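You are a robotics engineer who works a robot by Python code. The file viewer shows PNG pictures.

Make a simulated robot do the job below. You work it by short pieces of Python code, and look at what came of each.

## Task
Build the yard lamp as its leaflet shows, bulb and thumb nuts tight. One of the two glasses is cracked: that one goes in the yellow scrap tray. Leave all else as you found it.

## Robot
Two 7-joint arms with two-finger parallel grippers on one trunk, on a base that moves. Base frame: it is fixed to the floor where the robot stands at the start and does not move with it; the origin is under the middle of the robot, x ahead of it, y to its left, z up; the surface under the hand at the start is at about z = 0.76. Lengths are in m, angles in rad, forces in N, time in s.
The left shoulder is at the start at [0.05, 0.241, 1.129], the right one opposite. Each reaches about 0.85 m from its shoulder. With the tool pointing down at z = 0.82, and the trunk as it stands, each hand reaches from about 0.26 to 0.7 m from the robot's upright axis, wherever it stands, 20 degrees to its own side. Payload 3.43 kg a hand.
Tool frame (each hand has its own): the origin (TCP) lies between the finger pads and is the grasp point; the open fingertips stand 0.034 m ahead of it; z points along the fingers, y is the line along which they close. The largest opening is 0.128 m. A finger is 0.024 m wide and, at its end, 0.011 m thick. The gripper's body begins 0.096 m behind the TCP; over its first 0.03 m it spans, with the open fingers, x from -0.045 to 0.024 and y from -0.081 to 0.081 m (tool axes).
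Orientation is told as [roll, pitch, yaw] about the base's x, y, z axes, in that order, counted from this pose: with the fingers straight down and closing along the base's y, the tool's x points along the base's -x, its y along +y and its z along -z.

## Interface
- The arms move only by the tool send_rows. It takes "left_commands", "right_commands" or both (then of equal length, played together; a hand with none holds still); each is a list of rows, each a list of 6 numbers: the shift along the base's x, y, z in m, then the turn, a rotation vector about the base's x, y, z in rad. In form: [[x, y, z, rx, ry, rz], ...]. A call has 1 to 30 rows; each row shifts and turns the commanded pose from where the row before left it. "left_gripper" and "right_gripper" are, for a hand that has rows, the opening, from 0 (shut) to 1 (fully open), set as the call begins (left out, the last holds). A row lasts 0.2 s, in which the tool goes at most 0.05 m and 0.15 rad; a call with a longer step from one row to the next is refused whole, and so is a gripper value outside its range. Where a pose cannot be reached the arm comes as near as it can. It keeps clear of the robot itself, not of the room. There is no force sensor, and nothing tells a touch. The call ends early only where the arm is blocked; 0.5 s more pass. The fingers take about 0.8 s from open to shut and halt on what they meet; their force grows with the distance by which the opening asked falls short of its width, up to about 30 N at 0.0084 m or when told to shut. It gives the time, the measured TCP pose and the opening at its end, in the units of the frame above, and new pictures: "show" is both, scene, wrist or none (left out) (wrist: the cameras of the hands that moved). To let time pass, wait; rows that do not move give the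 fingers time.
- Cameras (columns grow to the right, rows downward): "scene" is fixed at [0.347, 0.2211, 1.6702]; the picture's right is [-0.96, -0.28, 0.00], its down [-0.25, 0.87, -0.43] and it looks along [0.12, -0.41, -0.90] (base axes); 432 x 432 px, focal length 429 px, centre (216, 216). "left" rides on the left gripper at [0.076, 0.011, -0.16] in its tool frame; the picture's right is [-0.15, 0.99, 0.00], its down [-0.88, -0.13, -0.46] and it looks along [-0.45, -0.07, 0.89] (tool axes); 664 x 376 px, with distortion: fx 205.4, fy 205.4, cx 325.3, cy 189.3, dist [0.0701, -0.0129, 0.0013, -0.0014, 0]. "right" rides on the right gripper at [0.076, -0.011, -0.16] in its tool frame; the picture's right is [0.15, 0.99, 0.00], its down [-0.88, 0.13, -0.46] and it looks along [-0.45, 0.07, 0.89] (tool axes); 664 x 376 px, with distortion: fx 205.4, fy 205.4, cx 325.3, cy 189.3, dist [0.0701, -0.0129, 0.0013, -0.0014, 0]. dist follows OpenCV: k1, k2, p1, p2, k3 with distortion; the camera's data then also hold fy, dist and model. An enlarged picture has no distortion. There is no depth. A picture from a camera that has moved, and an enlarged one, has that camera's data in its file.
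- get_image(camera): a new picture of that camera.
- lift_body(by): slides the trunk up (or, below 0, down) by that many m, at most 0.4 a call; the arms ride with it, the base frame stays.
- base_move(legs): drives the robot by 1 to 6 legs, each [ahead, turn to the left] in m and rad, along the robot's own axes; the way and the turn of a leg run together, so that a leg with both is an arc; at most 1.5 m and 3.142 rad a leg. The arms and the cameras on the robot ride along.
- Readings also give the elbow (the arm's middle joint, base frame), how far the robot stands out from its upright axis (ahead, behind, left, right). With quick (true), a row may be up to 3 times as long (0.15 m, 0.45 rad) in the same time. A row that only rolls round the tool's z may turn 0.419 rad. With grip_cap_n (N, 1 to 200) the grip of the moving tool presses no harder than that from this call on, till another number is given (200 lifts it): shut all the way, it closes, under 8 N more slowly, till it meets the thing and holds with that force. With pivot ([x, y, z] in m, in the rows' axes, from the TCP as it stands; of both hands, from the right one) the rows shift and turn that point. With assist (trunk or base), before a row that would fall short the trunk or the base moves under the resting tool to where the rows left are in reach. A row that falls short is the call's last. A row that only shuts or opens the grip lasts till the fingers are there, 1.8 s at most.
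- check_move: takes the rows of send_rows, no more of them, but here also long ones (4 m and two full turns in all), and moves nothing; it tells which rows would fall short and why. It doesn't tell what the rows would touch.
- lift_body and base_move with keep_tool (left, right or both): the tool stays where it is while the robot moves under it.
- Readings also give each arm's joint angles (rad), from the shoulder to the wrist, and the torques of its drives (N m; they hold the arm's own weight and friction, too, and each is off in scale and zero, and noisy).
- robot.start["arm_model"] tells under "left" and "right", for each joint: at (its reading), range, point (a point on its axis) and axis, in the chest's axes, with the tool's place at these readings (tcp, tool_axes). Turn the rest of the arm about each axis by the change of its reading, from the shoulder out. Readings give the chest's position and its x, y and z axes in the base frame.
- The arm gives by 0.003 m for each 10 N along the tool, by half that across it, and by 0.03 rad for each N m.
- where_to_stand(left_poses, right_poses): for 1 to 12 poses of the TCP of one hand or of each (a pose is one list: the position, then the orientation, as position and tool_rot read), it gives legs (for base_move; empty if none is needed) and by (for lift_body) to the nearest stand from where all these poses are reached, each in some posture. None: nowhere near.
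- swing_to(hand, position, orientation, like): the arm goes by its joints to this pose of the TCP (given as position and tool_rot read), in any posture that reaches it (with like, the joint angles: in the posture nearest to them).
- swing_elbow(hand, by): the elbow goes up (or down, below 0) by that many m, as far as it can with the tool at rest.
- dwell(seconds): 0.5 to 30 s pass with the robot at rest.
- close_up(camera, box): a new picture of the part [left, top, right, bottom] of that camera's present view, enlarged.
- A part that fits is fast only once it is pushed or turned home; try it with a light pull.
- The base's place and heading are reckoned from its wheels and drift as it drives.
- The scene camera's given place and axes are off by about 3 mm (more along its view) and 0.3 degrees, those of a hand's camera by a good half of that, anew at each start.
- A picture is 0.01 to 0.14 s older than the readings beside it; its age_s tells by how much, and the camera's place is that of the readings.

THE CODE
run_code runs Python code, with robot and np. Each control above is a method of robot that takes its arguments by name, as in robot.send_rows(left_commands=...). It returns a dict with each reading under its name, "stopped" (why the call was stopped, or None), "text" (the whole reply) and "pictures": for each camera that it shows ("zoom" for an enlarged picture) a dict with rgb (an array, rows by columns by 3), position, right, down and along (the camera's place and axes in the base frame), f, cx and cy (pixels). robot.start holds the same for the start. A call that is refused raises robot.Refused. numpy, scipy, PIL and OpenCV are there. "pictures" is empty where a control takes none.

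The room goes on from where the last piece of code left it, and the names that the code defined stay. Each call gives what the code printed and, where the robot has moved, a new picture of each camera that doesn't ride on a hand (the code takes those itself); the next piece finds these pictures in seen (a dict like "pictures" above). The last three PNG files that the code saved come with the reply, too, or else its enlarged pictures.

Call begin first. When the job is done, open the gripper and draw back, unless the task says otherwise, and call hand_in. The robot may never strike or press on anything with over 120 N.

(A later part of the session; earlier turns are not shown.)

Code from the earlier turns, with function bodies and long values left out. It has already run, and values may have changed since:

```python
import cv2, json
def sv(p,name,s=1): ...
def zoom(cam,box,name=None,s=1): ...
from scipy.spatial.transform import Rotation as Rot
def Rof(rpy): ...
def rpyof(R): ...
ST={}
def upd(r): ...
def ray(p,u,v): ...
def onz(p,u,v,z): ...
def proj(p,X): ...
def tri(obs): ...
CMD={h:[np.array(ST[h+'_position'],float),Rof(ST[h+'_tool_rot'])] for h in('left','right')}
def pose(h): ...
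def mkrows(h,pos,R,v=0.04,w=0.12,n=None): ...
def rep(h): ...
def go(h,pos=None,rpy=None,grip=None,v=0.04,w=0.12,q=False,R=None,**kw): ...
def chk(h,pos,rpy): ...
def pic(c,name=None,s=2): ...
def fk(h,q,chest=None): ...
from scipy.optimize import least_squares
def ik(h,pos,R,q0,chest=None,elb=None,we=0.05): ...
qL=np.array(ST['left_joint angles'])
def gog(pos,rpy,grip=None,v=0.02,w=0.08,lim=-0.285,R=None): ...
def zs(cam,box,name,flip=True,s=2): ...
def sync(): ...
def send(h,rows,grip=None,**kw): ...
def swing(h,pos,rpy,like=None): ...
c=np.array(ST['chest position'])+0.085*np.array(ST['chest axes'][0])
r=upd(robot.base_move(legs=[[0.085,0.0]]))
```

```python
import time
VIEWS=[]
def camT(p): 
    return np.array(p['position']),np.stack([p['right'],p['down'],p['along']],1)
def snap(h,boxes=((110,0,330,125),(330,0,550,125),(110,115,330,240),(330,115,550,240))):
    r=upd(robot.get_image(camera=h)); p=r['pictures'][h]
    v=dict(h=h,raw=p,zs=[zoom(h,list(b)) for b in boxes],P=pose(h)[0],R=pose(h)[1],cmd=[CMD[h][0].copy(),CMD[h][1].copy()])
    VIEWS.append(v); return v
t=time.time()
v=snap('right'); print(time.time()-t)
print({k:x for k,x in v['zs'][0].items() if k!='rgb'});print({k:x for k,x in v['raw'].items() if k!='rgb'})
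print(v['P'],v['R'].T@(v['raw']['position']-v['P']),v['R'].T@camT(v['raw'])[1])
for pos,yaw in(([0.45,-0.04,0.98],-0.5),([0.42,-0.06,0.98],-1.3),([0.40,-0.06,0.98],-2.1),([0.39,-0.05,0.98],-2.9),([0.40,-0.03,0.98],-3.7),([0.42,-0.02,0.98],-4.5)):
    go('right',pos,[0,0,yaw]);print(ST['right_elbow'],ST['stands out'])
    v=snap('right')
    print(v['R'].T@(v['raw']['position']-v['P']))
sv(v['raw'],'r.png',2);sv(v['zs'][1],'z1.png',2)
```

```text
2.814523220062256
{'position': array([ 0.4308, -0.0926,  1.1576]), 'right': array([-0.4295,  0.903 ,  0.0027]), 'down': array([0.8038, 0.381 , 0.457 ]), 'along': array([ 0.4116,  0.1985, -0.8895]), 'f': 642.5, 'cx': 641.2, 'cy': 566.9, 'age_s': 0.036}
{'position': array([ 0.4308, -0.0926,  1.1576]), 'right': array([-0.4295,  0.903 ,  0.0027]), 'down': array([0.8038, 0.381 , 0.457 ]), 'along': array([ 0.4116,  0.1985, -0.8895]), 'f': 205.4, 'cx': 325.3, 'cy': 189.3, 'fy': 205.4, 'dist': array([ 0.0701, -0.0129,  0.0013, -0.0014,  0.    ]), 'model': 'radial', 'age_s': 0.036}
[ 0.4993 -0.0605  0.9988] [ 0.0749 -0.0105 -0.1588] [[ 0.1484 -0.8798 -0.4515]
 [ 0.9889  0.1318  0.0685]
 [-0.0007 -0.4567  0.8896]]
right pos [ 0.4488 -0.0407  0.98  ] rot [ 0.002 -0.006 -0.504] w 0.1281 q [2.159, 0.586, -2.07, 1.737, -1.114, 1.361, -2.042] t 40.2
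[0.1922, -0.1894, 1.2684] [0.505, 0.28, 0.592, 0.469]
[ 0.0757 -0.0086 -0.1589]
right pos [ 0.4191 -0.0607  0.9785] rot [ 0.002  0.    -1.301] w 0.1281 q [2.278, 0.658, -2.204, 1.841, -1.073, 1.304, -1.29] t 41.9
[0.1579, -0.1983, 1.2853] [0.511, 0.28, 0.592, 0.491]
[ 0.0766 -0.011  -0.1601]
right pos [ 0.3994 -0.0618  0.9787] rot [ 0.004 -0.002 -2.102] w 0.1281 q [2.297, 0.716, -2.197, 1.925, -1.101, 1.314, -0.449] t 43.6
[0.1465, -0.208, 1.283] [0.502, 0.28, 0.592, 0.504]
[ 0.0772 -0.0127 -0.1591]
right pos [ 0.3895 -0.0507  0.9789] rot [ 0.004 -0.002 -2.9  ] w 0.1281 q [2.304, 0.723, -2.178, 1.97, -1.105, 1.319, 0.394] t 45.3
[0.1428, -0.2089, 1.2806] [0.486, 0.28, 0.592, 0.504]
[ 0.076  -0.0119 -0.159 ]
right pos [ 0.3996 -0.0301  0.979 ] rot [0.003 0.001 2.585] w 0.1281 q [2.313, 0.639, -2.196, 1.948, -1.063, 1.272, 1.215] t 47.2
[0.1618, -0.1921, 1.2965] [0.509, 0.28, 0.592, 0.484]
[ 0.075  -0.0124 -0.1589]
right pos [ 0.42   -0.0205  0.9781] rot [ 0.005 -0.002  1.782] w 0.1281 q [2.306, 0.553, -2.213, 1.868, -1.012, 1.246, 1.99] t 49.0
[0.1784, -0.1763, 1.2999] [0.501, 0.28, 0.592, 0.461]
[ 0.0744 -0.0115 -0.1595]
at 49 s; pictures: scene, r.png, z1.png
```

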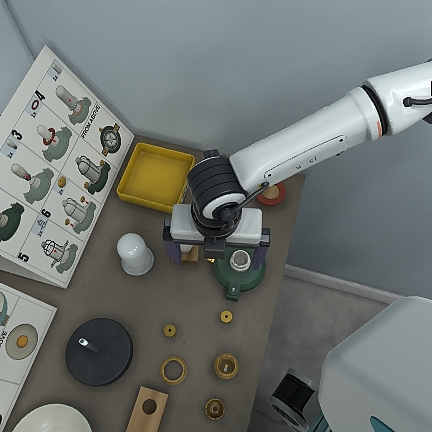

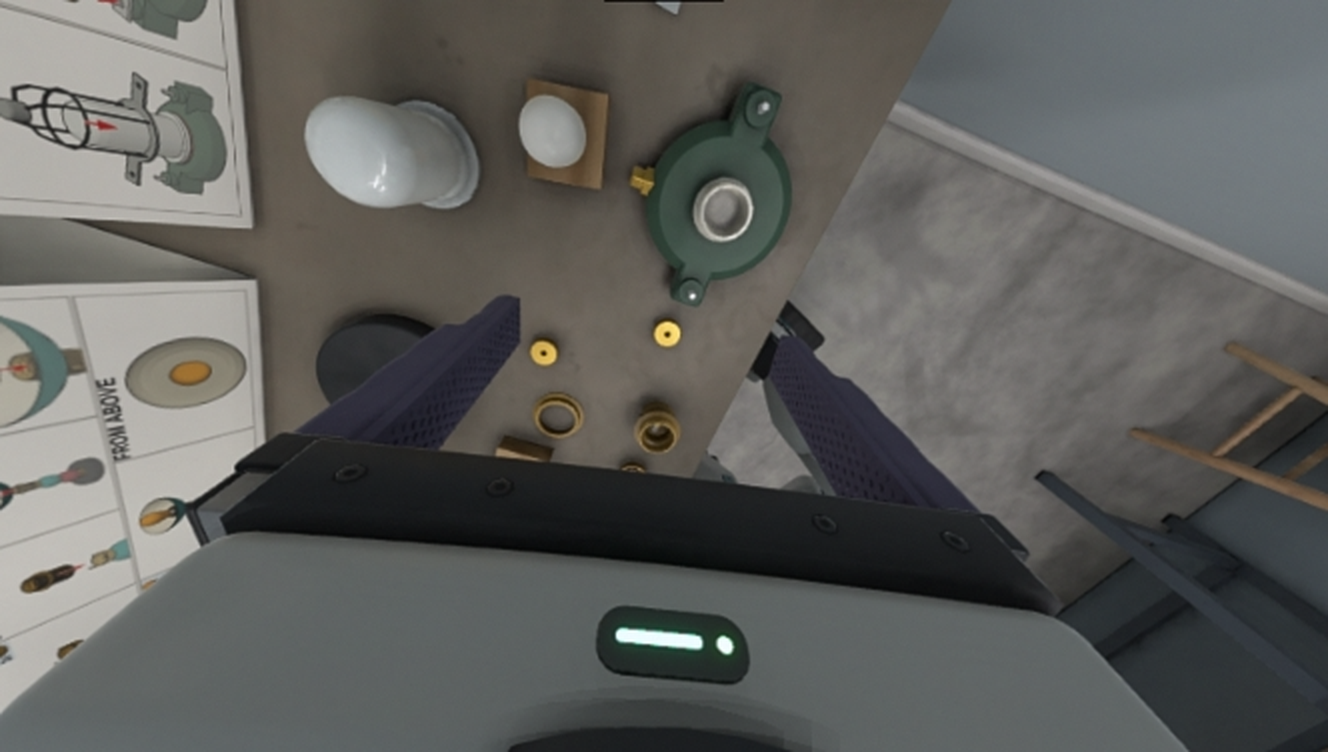

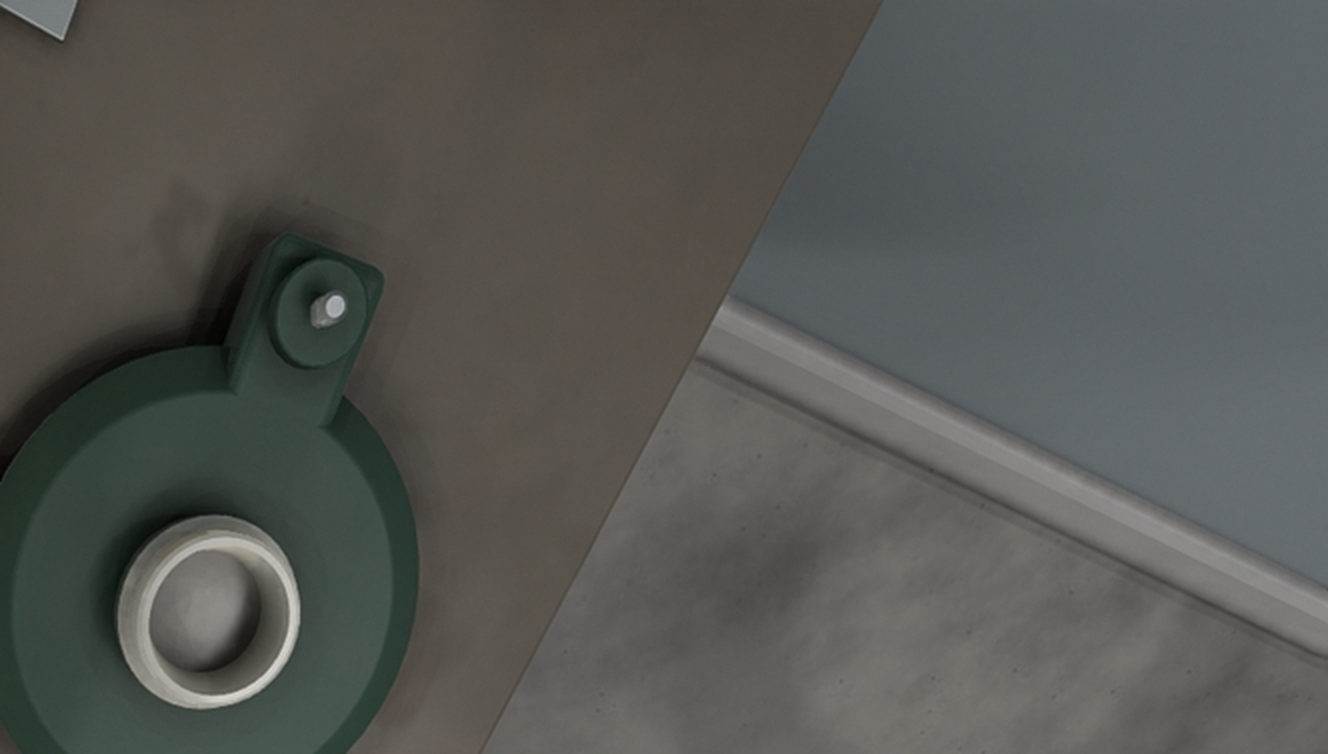

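```python
offs=np.array([v['R'].T@(v['raw']['position']-v['P']) for v in VIEWS]);print(offs.mean(0),offs.std(0))
Rc=[v['R'].T@camT(v['raw'])[1] for v in VIEWS]
Rm=Rot.from_matrix(Rc).mean();print(Rm.as_matrix());print((Rot.from_matrix(Rc)*Rm.inv()).as_rotvec())
tnom=np.array([0.076,-0.011,-0.16])
for v in VIEWS:
    o,C=camT(v['raw']);Rt=C@Rm.as_matrix().T;Pt=o-Rt@tnom
    print('cam-cmd',(Pt-v['cmd'][0])*1e3,Rot.from_matrix(Rt@v['cmd'][1].T).as_rotvec()*1e3,' read-cmd',(v['P']-v['cmd'][0])*1e3)
def best(v,X):
    b=None
    for z in v['zs']:
        d=(np.array(X)-z['position'])@np.array(z['along'])
        u=proj(z,X)[0];H,W=z['rgb'].shape[:2]
        m=min(u[0],W-u[0],u[1],H-u[1])
        if d>0 and (b is None or m>b[0]): b=(m,z,u)
    return b
G=dict(n1=[0.381,0.028,0.775],n2=[0.481,0.090,0.775],sL=[0.378,-0.02,0.815],sR=[0.383,-0.149,0.815],h1=[0.465,-0.2,0.763])
def sheet(views,G,name,r=30,s=3):
    rows=[]
    for k,X in G.items():
        row=[]
        for v in views:
            m,z,u=best(v,X)
            if m<0: row.append(np.zeros((2*r*s,2*r*s,3),np.uint8));continue
            M=np.array([[s,0,r*s-s*u[0]],[0,s,r*s-s*u[1]]])
            c=cv2.warpAffine(z['rgb'],M,(2*r*s,2*r*s),flags=cv2.INTER_CUBIC)
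            cv2.drawMarker(c,(r*s,r*s),(255,0,0),cv2.MARKER_CROSS,8,1);row.append(c)
        rows.append(np.hstack(row))
    sv(np.vstack(rows),name)
sheet(VIEWS,G,'sheet.png')
```

```text
[ 0.0757 -0.0112 -0.1592] [0.0009 0.0013 0.0004]
[[ 0.1468 -0.8808 -0.4501]
 [ 0.9892  0.1306  0.0671]
 [-0.0003 -0.4551  0.8905]]
[[-0.0007 -0.0017 -0.0017]
 [ 0.0011  0.0001  0.0007]
 [-0.0013  0.002  -0.0013]
 [-0.0015 -0.     -0.0012]
 [ 0.0012 -0.      0.001 ]
 [ 0.0018 -0.0003  0.0016]
 [-0.0007 -0.      0.0008]]
cam-cmd [ 0.4004  0.6384 -2.2402] [ 3.1171 -0.8649 -3.3478]  read-cmd [-0.7 -0.5 -1.2]
cam-cmd [ 0.1396  1.0472 -1.1529] [-2.0435 -5.5976 -4.7285]  read-cmd [-1.2 -0.7  0. ]
cam-cmd [-0.8258  0.2546 -1.5098] [ 2.7605 -2.6272  0.2676]  read-cmd [-0.9 -0.7 -1.5]
cam-cmd [-1.121  -0.0608 -2.1905] [-4.5198 -3.747  -0.7777]  read-cmd [-0.6 -1.8 -1.3]
cam-cmd [-0.7941  0.4002 -2.1056] [-3.1611  1.3085 -1.0233]  read-cmd [-0.5 -0.7 -1.1]
cam-cmd [-0.3898  2.0034 -2.1421] [-1.3598 -0.0019  0.2005]  read-cmd [-0.4 -0.1 -1. ]
cam-cmd [ 0.1145  1.1392 -2.3728] [ 0.7775  5.9739 -1.9455]  read-cmd [ 0.  -0.5 -1.9]
at 49 s; pictures: sheet.png
```

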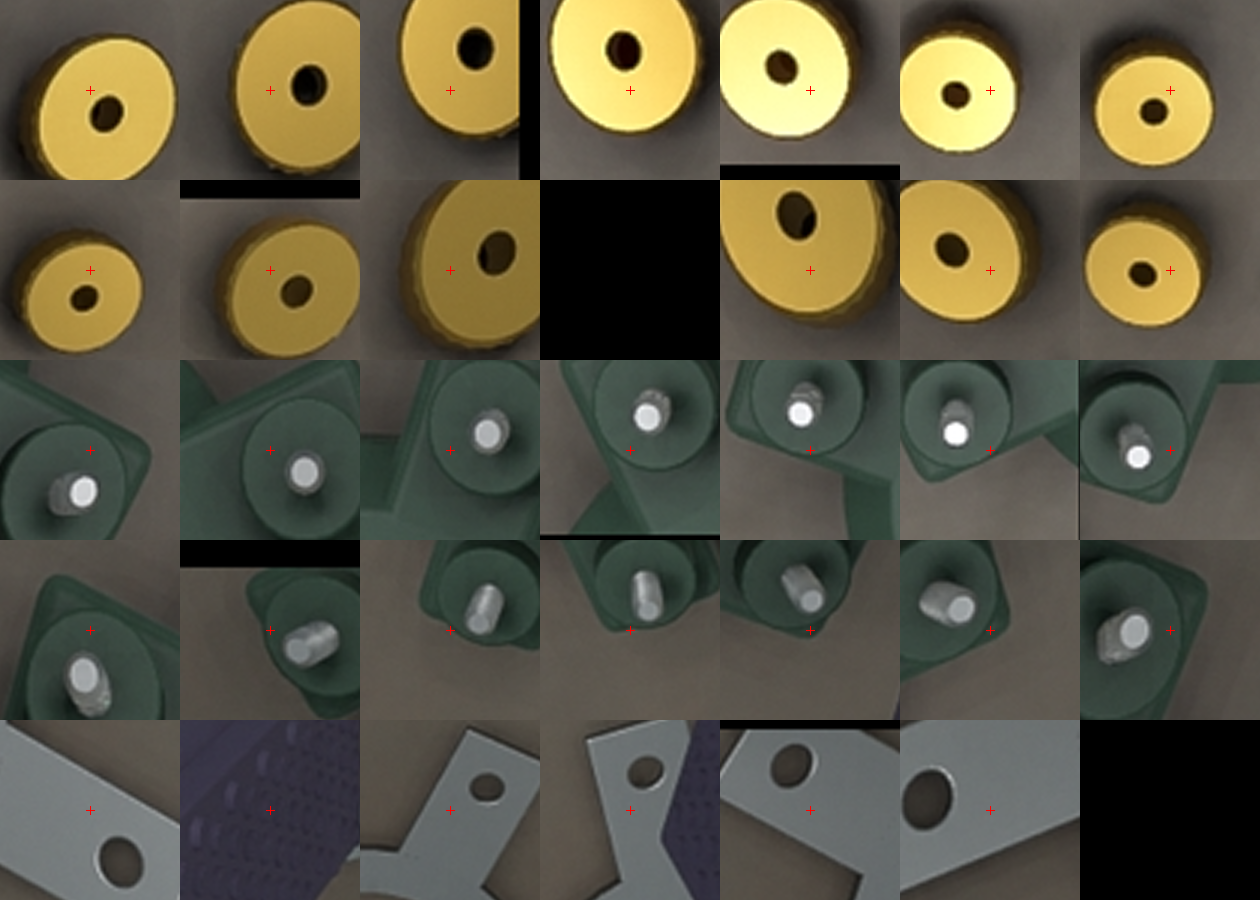

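```python
def picks(views,G,PK,r=30,s=3):
    obs=[]
    for i,(k,X) in enumerate(G.items()):
        for j,v in enumerate(views):
            pk=PK[k][j]
            if pk is None: continue
            m,z,u=best(v,X)
            uv=u+(np.array(pk)-np.array([j*2*r*s+r*s,i*2*r*s+r*s]))/s
            obs.append((k,v,np.array([(uv[0]-z['cx'])/z['f'],(uv[1]-z['cy'])/z['f']])))
    return obs
PK=dict(n1=[(107,114),(309,85),(476,48),(624,50),(781,67),(956,95),(1154,111)],
n2=[(84,298),(296,291),(497,253),None,(797,215),(952,249),(1143,273)],
sL=[(84,491),(305,472),(488,433),(647,417),(800,413),(955,433),(1138,456)],
sR=[(83,675),(298,650),(479,622),(649,610),(811,600),(961,607),(1134,632)],
h1=[(120,862),None,(486,787),(645,772),(792,765),(929,799),None])
OBS=picks(VIEWS,G,PK)
Cnom=Rm.as_matrix()
def vpose(v,mode):
    if mode=='cam': return camT(v['raw'])
    if mode=='read': return v['P']+v['R']@tnom,v['R']@Cnom
    if mode=='cmd': return v['cmd'][0]+v['cmd'][1]@tnom,v['cmd'][1]@Cnom
def ba(obs,G,mode,he=True):
    ks=list(G)
    def f(x):
        e=[]
        for k,v,xy in obs:
            o,C=vpose(v,mode);o=o+C@x[:3]*he;C=C@Rot.from_rotvec(x[3:6]*he).as_matrix()
            c=C.T@(x[6+3*ks.index(k):9+3*ks.index(k)]-o);e+=list((c[:2]-xy*c[2])*1e3)
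        return np.r_[e,x[:3]/0.002*0.3,x[3:6]/0.003*0.3]
    s=least_squares(f,np.r_[np.zeros(6),np.concatenate([G[k] for k in ks])])
    return s.x[:6],{k:s.x[6+3*i:9+3*i] for i,k in enumerate(ks)},s.fun[:-6].reshape(-1,2)
for mode in('cam','read','cmd'):
    for he in(False,True):
        x,PP,res=ba(OBS,G,mode,he);print(mode,he,x*1e3,res.std());
        if he: print(PP)
```

```text
cam False [0. 0. 0. 0. 0. 0.] 0.4620826899470832
cam True [ 0.6443 -0.5823 -1.4265 -1.7682 -4.6216  7.51  ] 0.3862555719205438
{'n1': array([0.3827, 0.0355, 0.7709]), 'n2': array([0.4889, 0.0956, 0.7694]), 'sL': array([ 0.3823, -0.0156,  0.8098]), 'sR': array([ 0.3862, -0.1481,  0.8099]), 'h1': array([ 0.4696, -0.1936,  0.7605])}
read False [0. 0. 0. 0. 0. 0.] 0.5040021510378833
read True [ 0.3045  0.2767  0.2707 -0.9545 -2.6659  3.9974] 0.36453846309826643
{'n1': array([0.3827, 0.0325, 0.7762]), 'n2': array([0.4869, 0.0921, 0.7747]), 'sL': array([ 0.3825, -0.0177,  0.8145]), 'sR': array([ 0.3868, -0.1484,  0.8142]), 'h1': array([ 0.4693, -0.1939,  0.7637])}
cmd False [0. 0. 0. 0. 0. 0.] 0.546576554445952
cmd True [-0.5976 -0.9259 -0.4734 -4.5991 -0.8334  9.23  ] 0.40124948377360864
{'n1': array([0.3829, 0.0343, 0.7738]), 'n2': array([0.4883, 0.0938, 0.7734]), 'sL': array([ 0.3825, -0.0165,  0.8123]), 'sR': array([ 0.3867, -0.1485,  0.8125]), 'h1': array([ 0.4697, -0.1933,  0.7646])}
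at 49 s; pictures: none, as the robot has not moved
```

```python
for pos,rpy in(([0.33,-0.05,0.93],[0,0,-4.0]),([0.40,0.0,0.90],[0,0,-2.6]),([0.42,0.06,0.92],[0,0,-1.57]),([0.43,-0.05,0.97],[0,-0.3,-1.2]),([0.42,-0.17,0.97],[0,0.15,-1.7]),([0.41,0.0,0.90],[0,0,-0.1])):
    if pos[2]<0.95 and CMD['right'][0][1]<-0.1: go('right',[0.41,0.0,0.97],[0,0,-0.8],q=True)
    go('right',pos,rpy);print(ST['right_elbow'])
    v=snap('right')
go('right',[0.45,-0.08,1.0],[0,0,-0.8])
G2=dict(n1=[0.3827,0.034,0.774],n2=[0.488,0.094,0.773],sL=[0.3825,-0.0168,0.813],sR=[0.3867,-0.1485,0.813],h1=[0.4695,-0.1935,0.763])
sheet(VIEWS[7:],G2,'sheet.png',r=20,s=5)
chk('left',[0.40,0.14,0.90],[0,-1.1,-1.57])
```

```text
right pos [ 0.3287 -0.0509  0.9284] rot [ 0.002 -0.002  2.283] w 0.1281 q [2.227, 0.908, -2.176, 2.229, -1.293, 1.295, 1.634] t 50.4
[0.1066, -0.2381, 1.2411]
right pos [0.3996 0.0008 0.899 ] rot [ 0.001 -0.003 -2.597] w 0.1281 q [1.977, 0.635, -2.026, 2.005, -1.351, 1.258, 0.332] t 53.2
[0.2015, -0.2086, 1.2242]
right pos [0.4183 0.0595 0.9193] rot [-0.003  0.002 -1.57 ] w 0.1281 q [1.922, 0.473, -1.876, 1.932, -1.319, 1.337, -0.576] t 55.5
[0.2443, -0.1746, 1.219]
right pos [ 0.4283 -0.0497  0.9672] rot [ 0.001 -0.301 -1.197] w 0.1281 q [2.075, 0.613, -1.936, 1.979, -1.478, 1.51, -1.042] t 56.7
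[0.1961, -0.1977, 1.2466]
right pos [ 0.418  -0.1713  0.9687] rot [ 0.002  0.152 -1.698] w 0.1281 q [1.986, 0.958, -1.916, 1.602, -1.194, 1.511, -1.23] t 58.4
[0.1162, -0.2534, 1.1963]
right pos [0.4085 0.0002 0.8984] rot [ 0.003  0.    -0.099] w 0.1281 q [1.845, 0.658, -1.868, 1.969, -1.414, 1.372, -2.164] t 62.1
[0.2058, -0.2174, 1.1902]
right pos [ 0.4488 -0.0804  0.9995] rot [ 0.003 -0.006 -0.802] w 0.1281 q [2.011, 0.71, -1.831, 1.677, -1.243, 1.567, -1.799] t 63.8
left hand would fall short: row 4, 5, 6 (row 4: joint 4 at its end (1 is at the shoulder); short by 0.051 m and 0.209 rad; another posture of the arm reaches the last pose; with assist the robot looks for a place from which the rows are in reach)
at 64 s; pictures: scene, sheet.png
```

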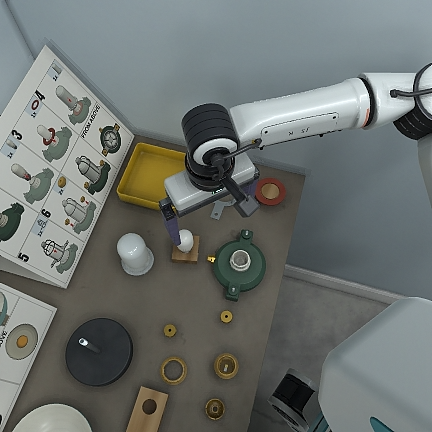

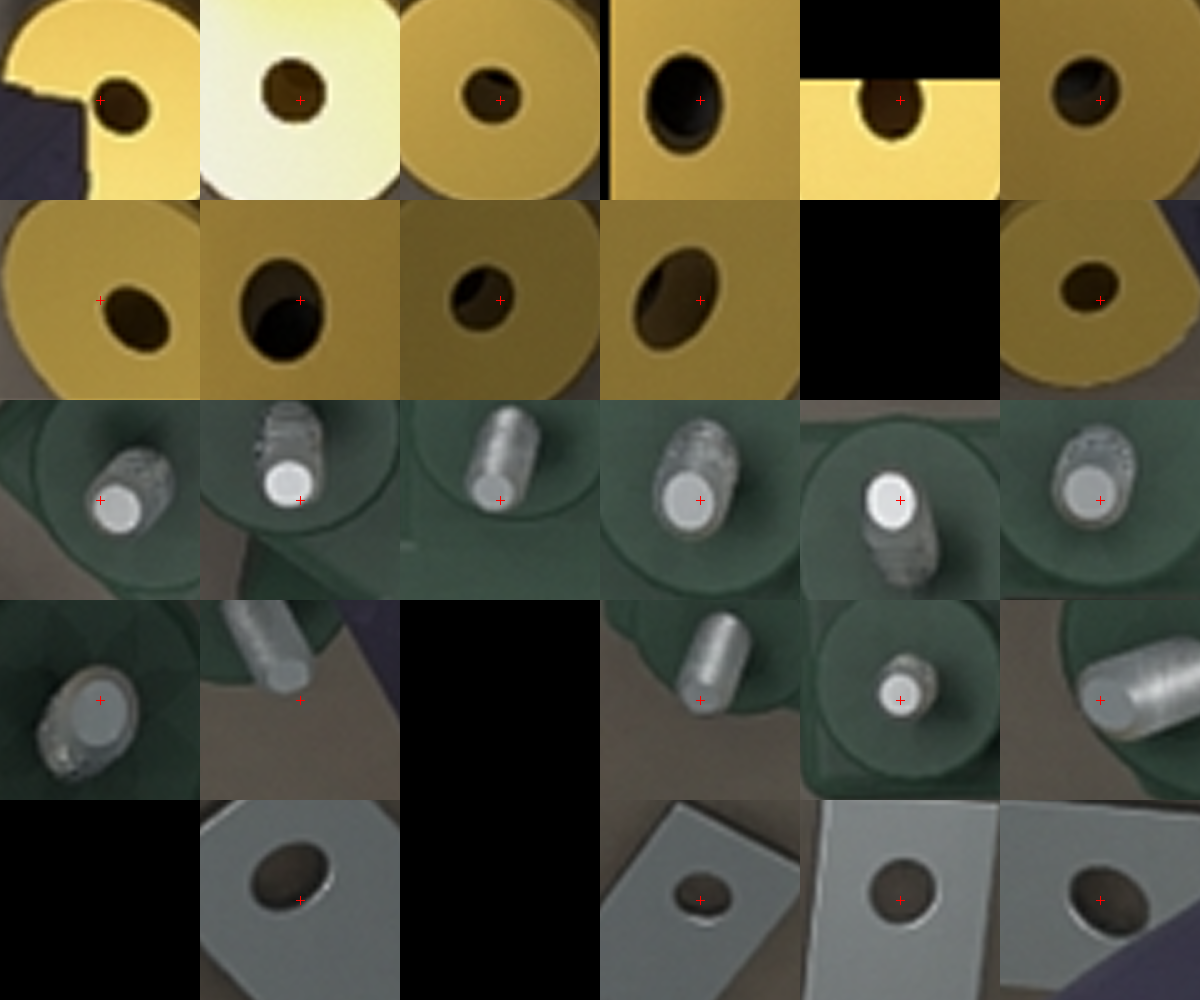

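```python
PK2=dict(n1=[(121,106),(294,91),(492,96),(684,104),(891,103),(1086,92)],
n2=[(136,319),(282,310),(482,298),(676,299),None,(1089,287)],
sL=[(116,509),(288,483),(491,492),(686,501),(891,501),(1089,492)],
sR=[(99,712),(288,674),None,(702,696),(900,694),(1110,703)],
h1=[None,(291,877),None,(703,897),(903,893),(1108,903)])
OBS=OBS+picks(VIEWS[7:],G2,PK2,r=20,s=5)
def vtool(v,mode):
    if mode=='cam':
        o,C=camT(v['raw']);Rt=C@Cnom.T;return o-Rt@tnom,Rt
    if mode=='read': return v['P'],v['R']
    if mode=='cmd': return v['cmd']
def ba2(obs,G,mode,sp=0.0005,sr=0.0015):
    ks=list(G);vs=[];
    for k,v,xy in obs:
        if not any(v is w for w in vs): vs.append(v)
    idx=[[i for i,w in enumerate(vs) if w is v][0] for k,v,xy in obs]
    T=[vtool(v,mode) for v in vs];n=6+3*len(ks)
    def f(x):
        d=x[n:].reshape(-1,6);e=[]
        Ce=Cnom@Rot.from_rotvec(x[3:6]).as_matrix();cams=[]
        for (P,Rt),dd in zip(T,d):
            Rt=Rot.from_rotvec(dd[3:]).as_matrix()@Rt;cams.append((P+dd[:3]+Rt@(tnom+x[:3]),Rt@Ce))
        for (k,v,xy),i in zip(obs,idx):
            o,C=cams[i];c=C.T@(x[6+3*ks.index(k):9+3*ks.index(k)]-o);e+=list((c[:2]-xy*c[2])/0.0001)
        return np.r_[e,x[:3]/0.002,x[3:6]/0.004,(d[:,:3]/sp).ravel(),(d[:,3:]/sr).ravel()]
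    s=least_squares(f,np.r_[np.zeros(6),np.concatenate([G[k] for k in ks]),np.zeros(6*len(vs))],x_scale=1e-3)
    sd=np.sqrt(np.diag(np.linalg.inv(s.jac.T@s.jac)))
    d=s.x[n:].reshape(-1,6)
    print(mode,'he',s.x[:6]*1e3,'sd',sd[:6]*1e3,'res mm',s.fun[:2*len(obs)].std()*0.1,'pose',d.std(0)*1e3,'cost',s.cost)
    PP={k:s.x[6+3*i:9+3*i] for i,k in enumerate(ks)};print(PP,sd[6:9]*1e3)
    return s.x[:6],PP,d
B={m:ba2(OBS,G2,m,*a) for m,a in(('cam',()),('read',()),('cmd',(0.0006,0.003)))}
```

```text
cam he [ 0.8134  0.9884 -2.0904 -1.1444 -2.2758 -1.1225] sd [0.2826 0.2507 1.3229 0.7549 1.1412 1.9362] res mm 0.05237049371300641 pose [0.4057 0.5247 0.3437 0.8331 0.6503 0.4863] cost 35.344036469509476
{'n1': array([0.3821, 0.0344, 0.7736]), 'n2': array([0.487 , 0.0946, 0.7733]), 'sL': array([ 0.3821, -0.0164,  0.8126]), 'sR': array([ 0.3871, -0.1484,  0.8124]), 'h1': array([ 0.4706, -0.1933,  0.7626])} [0.2322 0.2352 1.3288]
read he [ 0.225   0.8886  0.5911 -0.9305 -2.8798 -0.6335] sd [0.2821 0.2503 1.3223 0.755  1.1425 1.9395] res mm 0.05268314647773878 pose [0.3105 0.4648 0.4467 0.5493 0.7475 0.8906] cost 34.72191624846596
{'n1': array([0.3818, 0.0332, 0.7719]), 'n2': array([0.4867, 0.0934, 0.7716]), 'sL': array([ 0.3818, -0.0176,  0.8109]), 'sR': array([ 0.3868, -0.1494,  0.8108]), 'h1': array([ 0.4701, -0.1944,  0.761 ])} [0.2327 0.2358 1.3298]
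cmd he [ 0.1972  0.4078 -0.8306 -1.8914 -1.1666  0.6893] sd [0.3339 0.3067 1.4602 1.0833 1.4486 2.3219] res mm 0.047303370575833996 pose [0.293  0.3116 0.259  1.4521 2.1949 1.8272] cost 25.199800522158867
{'n1': array([0.383 , 0.0334, 0.7761]), 'n2': array([0.4875, 0.0934, 0.7759]), 'sL': array([ 0.383 , -0.0171,  0.815 ]), 'sR': array([ 0.3879, -0.1483,  0.8149]), 'h1': array([ 0.4709, -0.1931,  0.7653])} [0.2986 0.3088 1.5313]
at 64 s; pictures: none, as the robot has not moved
```

```python
BIAS={m:np.mean([vtool(v,m)[0]-v['cmd'][0] for v in VIEWS],0) for m in('cam','read')};print(BIAS)
_vt=vtool
def vtool(v,mode):
    if mode!='fused': return _vt(v,mode)
    a,b,c=_vt(v,'cam'),_vt(v,'read'),_vt(v,'cmd')
    Pm=0.5*(a[0]-BIAS['cam']+b[0]-BIAS['read'])
    P=0.5*c[0]+0.5*Pm if np.linalg.norm(Pm-c[0])<0.002 else Pm
    return P,Rot.from_matrix([a[1],b[1],c[1]]).mean([0.43,0.43,0.14]).as_matrix()
HE,PP,d=ba2(OBS,G2,'fused',0.0004,0.0011)
zf=zoom('right',[220,125,440,235])
def zt(z,he):
    q=dict(z);Ce=Cnom@Rot.from_rotvec(he[3:]).as_matrix()
    q.update(position=tnom+he[:3],right=Ce[:,0],down=Ce[:,1],along=Ce[:,2]);return q
def draw(z,items,name,s=2):
    im=cv2.resize(z['rgb'],None,fx=s,fy=s,interpolation=cv2.INTER_CUBIC)
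    for X,col in items:
        uv=(proj(z,np.array(X))+0.5)*s-0.5
        if len(uv)==1: cv2.drawMarker(im,tuple(np.round(uv[0]).astype(int).tolist()),col,cv2.MARKER_CROSS,10,1)
        else: cv2.polylines(im,[np.round(uv*16).astype(np.int32)],False,col,1,cv2.LINE_AA,4)
    if name: sv(im,name)
    return im
it=[]
for sg in(1,-1): it.append(([[0.012,sg*0.064,0.0],[0.012,sg*0.064,0.034],[-0.012,sg*0.064,0.034],[-0.012,sg*0.064,0.0]],(255,0,0)))
draw(zt(zf,HE),it,'z1.png')
```

```text
{'cam': array([-0.0008,  0.0005, -0.0021]), 'read': array([-0.001 , -0.0005, -0.0013])}
fused he [ 0.3876  0.7729 -1.0256 -1.3595 -2.5865 -0.2622] sd [0.2502 0.2178 1.1603 0.6661 0.9829 1.653 ] res mm 0.05292120538127734 pose [0.2157 0.3055 0.1818 0.5025 0.5425 0.4203] cost 27.65350239183711
{'n1': array([0.3829, 0.0336, 0.7756]), 'n2': array([0.4876, 0.0936, 0.7753]), 'sL': array([ 0.3829, -0.0171,  0.8145]), 'sR': array([ 0.3878, -0.1486,  0.8143]), 'h1': array([ 0.471 , -0.1935,  0.7648])} [0.1905 0.1898 1.1352]
at 64 s; pictures: z1.png
```

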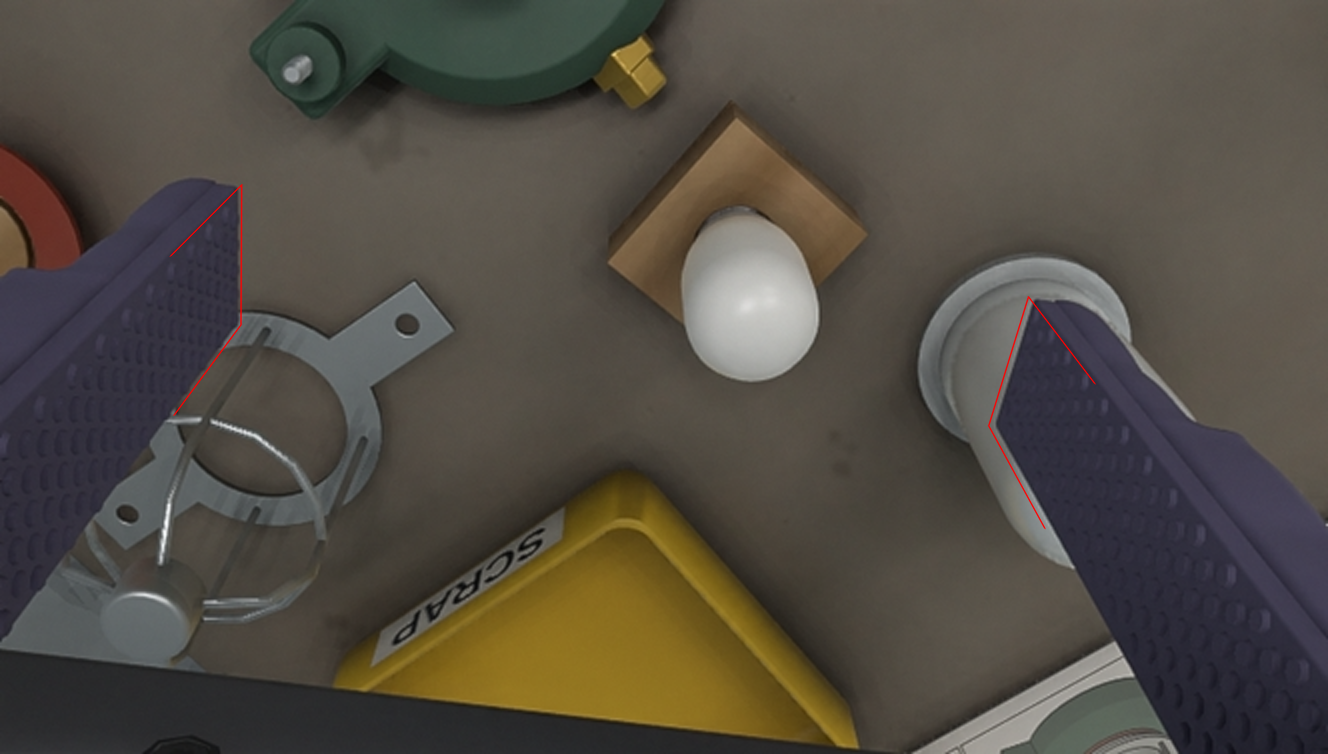

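```python
def nxy(z,u,v,s=2): 
    u=(u+0.5)/s-0.5;v=(v+0.5)/s-0.5
    return np.array([(u-z['cx'])/z['f'],(v-z['cy'])/z['f']])
FT=[([-0.012,-0.06405,0.034],nxy(zf,241,325)),([-0.012,0.06405,0.034],nxy(zf,997,428)),([0.012,-0.06405,0.034],nxy(zf,241,186)),([0.012,0.06405,0.034],nxy(zf,1036,299))]
def ba3(obs,G,sp=0.0004,sr=0.0011):
    ks=list(G);vs=[]
    for k,v,xy in obs:
        if not any(v is w for w in vs): vs.append(v)
    idx=[[i for i,w in enumerate(vs) if w is v][0] for k,v,xy in obs]
    T=[vtool(v,'fused') for v in vs];n=6+3*len(ks)
    def f(x):
        d=x[n:].reshape(-1,6);e=[]
        Ce=Cnom@Rot.from_rotvec(x[3:6]).as_matrix();cams=[]
        for (P,Rt),dd in zip(T,d):
            Rt=Rot.from_rotvec(dd[3:]).as_matrix()@Rt;cams.append((P+dd[:3]+Rt@(tnom+x[:3]),Rt@Ce))
        for (k,v,xy),i in zip(obs,idx):
            o,C=cams[i];c=C.T@(x[6+3*ks.index(k):9+3*ks.index(k)]-o);e+=list((c[:2]-xy*c[2])/0.0001)
        for X,xy in FT:
            c=Ce.T@(np.array(X)-tnom-x[:3]);e+=list((c[:2]-xy*c[2])/0.0003)
        return np.r_[e,x[:3]/0.002,x[3:6]/0.004,(d[:,:3]/sp).ravel(),(d[:,3:]/sr).ravel()]
    s=least_squares(f,np.r_[np.zeros(6),np.concatenate([G[k] for k in ks]),np.zeros(6*len(vs))],x_scale=1e-3)
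    d=s.x[n:].reshape(-1,6);he=s.x[:6]
    print(he*1e3,s.cost,s.fun[2*len(obs):2*len(obs)+8]*0.3)
    Ce=Cnom@Rot.from_rotvec(he[3:]).as_matrix()
    for v,(P,Rt),dd in zip(vs,T,d):
        Rt=Rot.from_rotvec(dd[3:]).as_matrix()@Rt;setcam(v,P+dd[:3]+Rt@(tnom+he[:3]),Rt@Ce)
    return he,{k:s.x[6+3*i:9+3*i] for i,k in enumerate(ks)}
def setcam(v,o,C):
    v['o'],v['C']=o,C
    for z in v['zs']: z.update(position=o,right=C[:,0],down=C[:,1],along=C[:,2])
HE,PP=ba3(OBS,G2);print(PP)
def circ(c,r,n=60,a0=0,a1=2*np.pi):
    t=np.linspace(a0,a1,n);return np.array(c)+r*np.stack([np.cos(t),np.sin(t),0*t],1)
def tiles(views,X,items,name,half=0.05,px=330,cols=4):
    T=[]
    for v in views:
        # virtual camera aimed at X, pasted from all enlargements
        o=v['o'];a=np.array(X)-o;D=np.linalg.norm(a);a/=D
        up=np.array([0,0,1.]) if abs(a[2])<0.97 else np.array([1.,0,0])
        rt=np.cross(a,up);rt/=np.linalg.norm(rt);dn=np.cross(a,rt);f=px/2/(half/D)
        q=dict(position=o,right=rt,down=dn,along=a,f=f,cx=px/2-.5,cy=px/2-.5)
        K=np.array([[f,0,q['cx']],[0,f,q['cy']],[0,0,1]]);Cq=np.stack([rt,dn,a],1)
        im=np.zeros((px,px,3),np.uint8)
        for z in v['zs']:
            Kz=np.array([[z['f'],0,z['cx']],[0,z['f'],z['cy']],[0,0,1]]);H=K@Cq.T@v['C']@np.linalg.inv(Kz)
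            w=cv2.warpPerspective(z['rgb'],H,(px,px),flags=cv2.INTER_CUBIC);m=cv2.warpPerspective(np.full(z['rgb'].shape[:2],255,np.uint8),H,(px,px))==255
            m=cv2.erode(m.astype(np.uint8),np.ones((5,5),np.uint8))>0
            im[m]=w[m]
        q['rgb']=im;T.append(q)
    ims=[draw(q,items,None,1) for q in T]
    cols=min(cols,len(ims))
    while len(ims)%cols: ims.append(np.zeros_like(ims[0]))
    sv(np.vstack([np.hstack(ims[i:i+cols]) for i in range(0,len(ims),cols)]),name);return T
LC=(PP['sL']+PP['sR'])/2;print(LC)
c=lambda z:[LC[0],LC[1],z]
RED=(255,0,0);GRN=(0,255,0);BLU=(0,120,255)
T=tiles([VIEWS[i] for i in(0,3,6,7,8,9,10,12)],c(0.81),[(circ(c(0.82),0.017),RED)],'t1.png',0.035)
```

```text
[ 0.1301  0.5076  0.4637 -1.1333 -2.8499  0.8375] 36.968631068312604 [-0.2402  0.3618 -0.7011  0.0052 -0.15    0.0596 -0.4852 -0.1365]
{'n1': array([0.383 , 0.0335, 0.7747]), 'n2': array([0.4875, 0.0933, 0.7745]), 'sL': array([ 0.3829, -0.0171,  0.8135]), 'sR': array([ 0.3877, -0.1484,  0.8133]), 'h1': array([ 0.4706, -0.1933,  0.7637])}
[ 0.3853 -0.0827  0.8134]
at 64 s; pictures: t1.png
```

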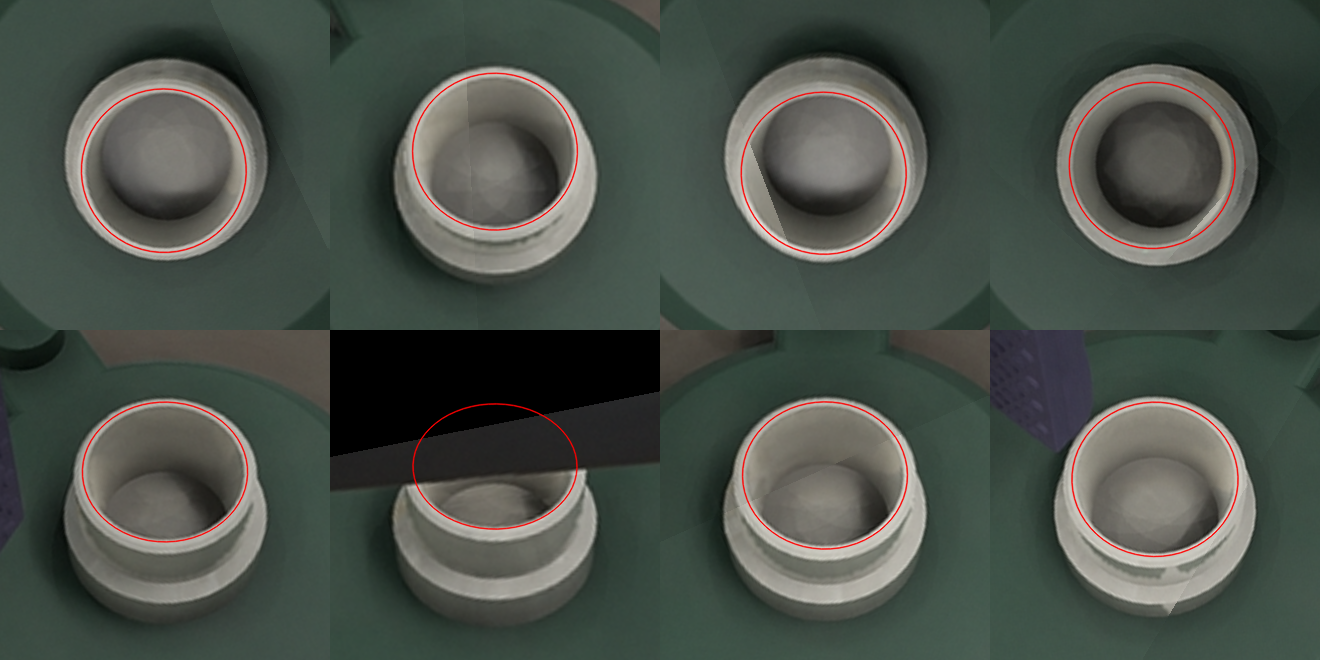

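```python
BC=np.array([0.508,-0.085])
T=tiles([VIEWS[i] for i in(0,1,3,4,5,6,10,12)],[*BC,0.82],[(circ([*BC,0.84],0.018),RED),([[*BC,0.76],[*BC,0.86]],GRN)],'t1.png',0.055)
for pos,rpy in(([0.45,0.11,0.90],[0,-1.05,-1.85]),([0.45,0.13,0.90],[0,-1.05,-1.85]),([0.47,0.15,0.92],[0,-1.05,-1.9]),([0.45,0.15,0.88],[0,-1.05,-1.85])):
    q,e,er,el=ik('left',np.array(pos),Rof(rpy),np.array(ST['left_joint angles']));print(q,e,er,el)
    chk('left',pos,rpy)
```

```text
[ 1.0334  0.8046 -1.3162  2.0356  1.6192 -0.6187 -0.5115] 7.928500207959584e-06 4.527508497242698e-05 [0.4854 0.6067 1.0151]
every row is in reach
[ 1.0124  0.8717 -1.3007  2.0745  1.664  -0.6188 -0.5625] 8.401329946764227e-06 4.7907344379379906e-05 [0.4774 0.626  1.0189]
every row is in reach
[ 0.9753  0.9052 -1.1613  2.0251  1.8427 -0.763  -0.7367] 8.322174229425735e-06 4.72922327769766e-05 [0.4713 0.6367 1.019 ]
every row is in reach
[ 0.9479  0.9296 -1.2975  2.0814  1.7113 -0.5958 -0.6725] 9.5455986900781e-06 5.394542095632815e-05 [0.465  0.644  1.0151]
every row is in reach
at 64 s; pictures: scene, t1.png
```

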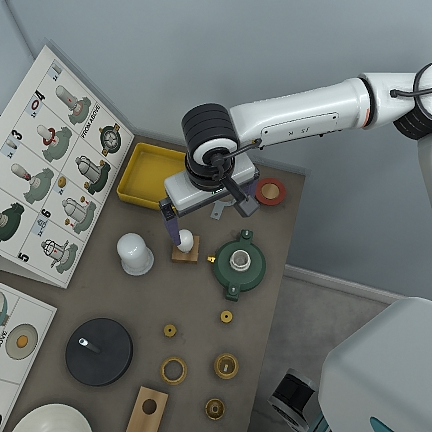

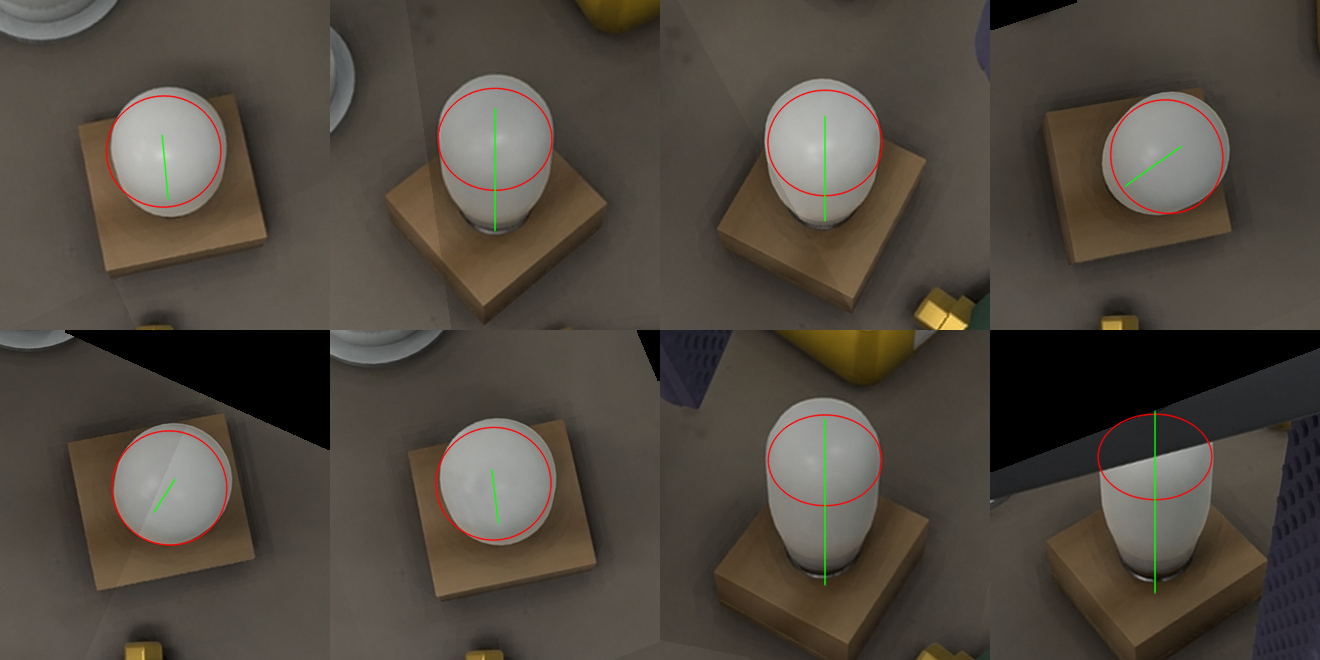

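```python
go('left',[0.47,0.18,1.0],[0,-0.8,-1.6])
go('left',[0.45,0.14,0.90],[0,-1.05,-1.85])
VL=snap('left',boxes=((220,110,440,235),))
sv(VL['raw'],'l.png',2);sv(VL['zs'][0],'z1.png',2)
```

```text
left pos [0.4692 0.1802 1.0002] rot [ 0.01  -0.797 -1.61 ] w 0.1282 q [1.497, 0.976, -1.339, 2.279, 1.571, -0.934, 0.105] t 66.6
left pos [0.4486 0.139  0.8988] rot [ 0.012 -1.05  -1.862] w 0.1282 q [1.087, 0.913, -1.405, 2.087, 1.723, -0.552, -0.609] t 67.7
at 68 s; pictures: scene, l.png, z1.png
```

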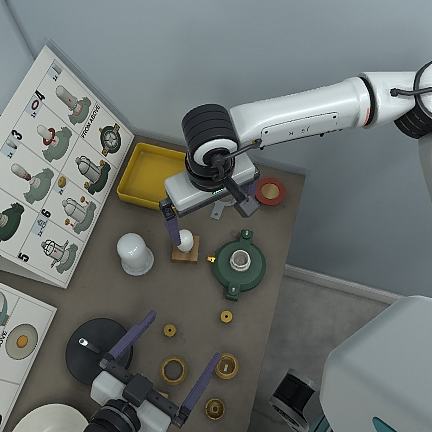

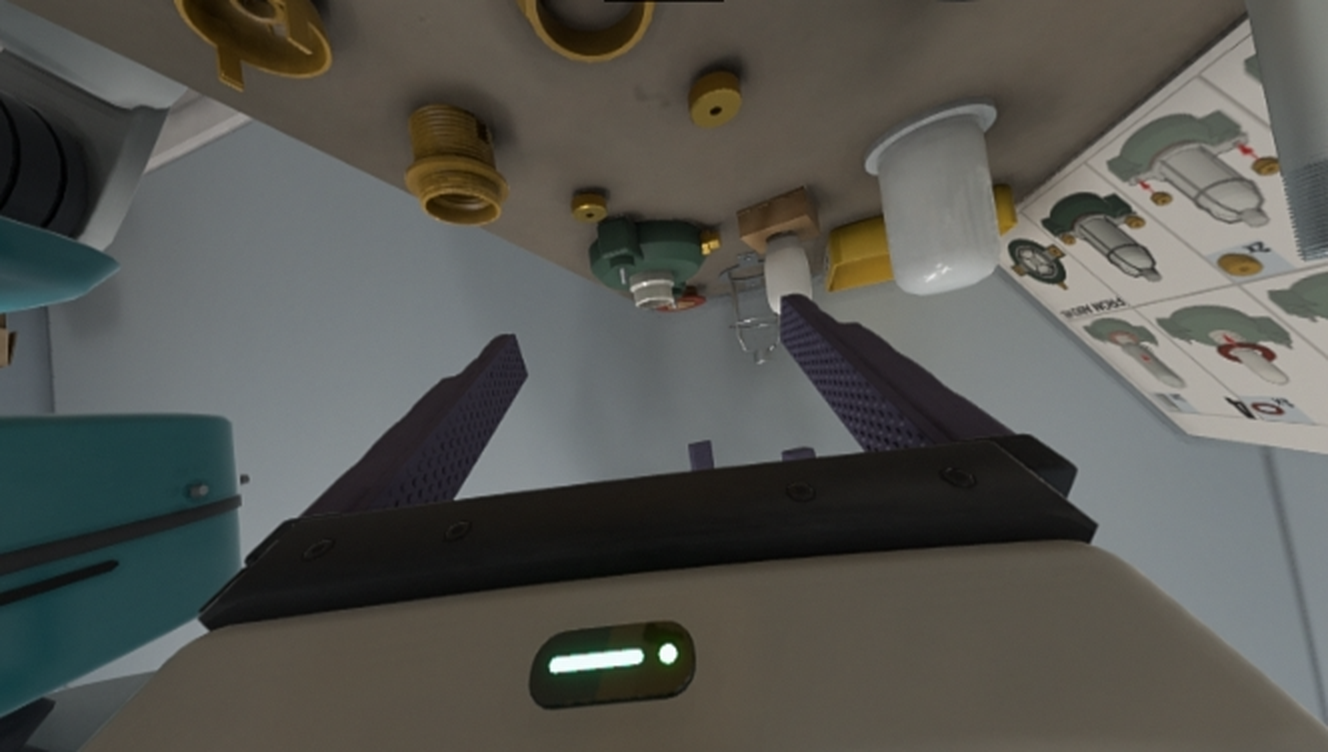

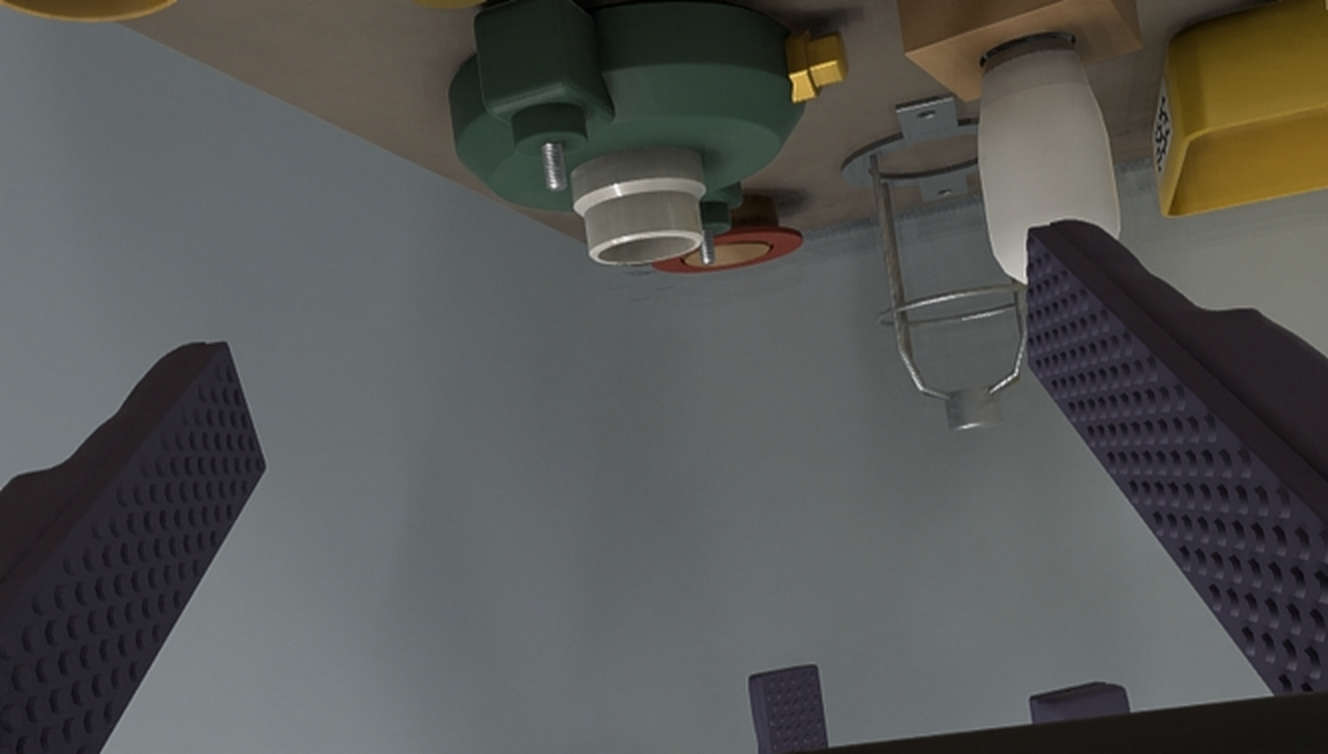

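```python
go('left',[0.465,0.135,0.895],[0,-1.05,-1.76])
CORR={'left':None,'scene':None}
def look(cam,X,half=0.05,px=660,pose_=None):
    """enlarged picture about world point X, turned upright; pose corrected"""
    r=upd(robot.get_image(camera=cam)) if cam!='scene' else robot.get_image(camera=cam);p=r['pictures'][cam]
    o,C=camT(p)
    if cam=='right':
        v=dict(raw=p,P=pose(cam)[0],R=pose(cam)[1],cmd=CMD[cam]);P,Rt=vtool(v,'fused')
        o,C=P+Rt@(tnom+HE[:3]),Rt@Cnom@Rot.from_rotvec(HE[3:]).as_matrix()
    elif CORR[cam] is not None: o,C=CORR[cam]
    p=dict(p,position=o,right=C[:,0],down=C[:,1],along=C[:,2])
    X=np.array(X,float);a=X-o;D=np.linalg.norm(a);a/=D
    up=np.array([0,0,1.]) if abs(a[2])<0.97 else np.array([1.,0,0])
    rt=np.cross(a,up);rt/=np.linalg.norm(rt);dn=np.cross(a,rt);f=px/2/(half/D)
    uv=proj(p,[X+half*(i*rt+j*dn) for i in(-1,1) for j in(-1,1)]);H,W=p['rgb'].shape[:2]
    box=[int(max(0,np.floor(uv[:,0].min())-1)),int(max(0,np.floor(uv[:,1].min())-1)),int(min(W,np.ceil(uv[:,0].max())+1)),int(min(H,np.ceil(uv[:,1].max())+1))]
    z=zoom(cam,box)
    q=dict(position=o,right=rt,down=dn,along=a,f=f,cx=px/2-.5,cy=px/2-.5)
    K=np.array([[f,0,q['cx']],[0,f,q['cy']],[0,0,1]]);Cq=np.stack([rt,dn,a],1)
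    Kz=np.array([[z['f'],0,z['cx']],[0,z['f'],z['cy']],[0,0,1]])
    q['rgb']=cv2.warpPerspective(z['rgb'],K@Cq.T@C@np.linalg.inv(Kz),(px,px),flags=cv2.INTER_CUBIC);q['C']=C
    return q
def show(qs,items,name,cols=2):
    ims=[draw(q,items,None,1) for q in qs];cols=min(cols,len(ims))
    while len(ims)%cols: ims.append(np.zeros_like(ims[0]))
    sv(np.vstack([np.hstack(ims[i:i+cols]) for i in range(0,len(ims),cols)]),name)
QL={k:look('left',X,0.015,300) for k,X in PP.items()}
show(list(QL.values()),[([X],RED) for X in PP.values()],'t1.png',5)
```

```text
left pos [0.4647 0.135  0.895 ] rot [ 0.013 -1.05  -1.77 ] w 0.1282 q [1.141, 0.915, -1.473, 2.1, 1.576, -0.476, -0.417] t 68.4
at 68 s; pictures: scene, t1.png
```

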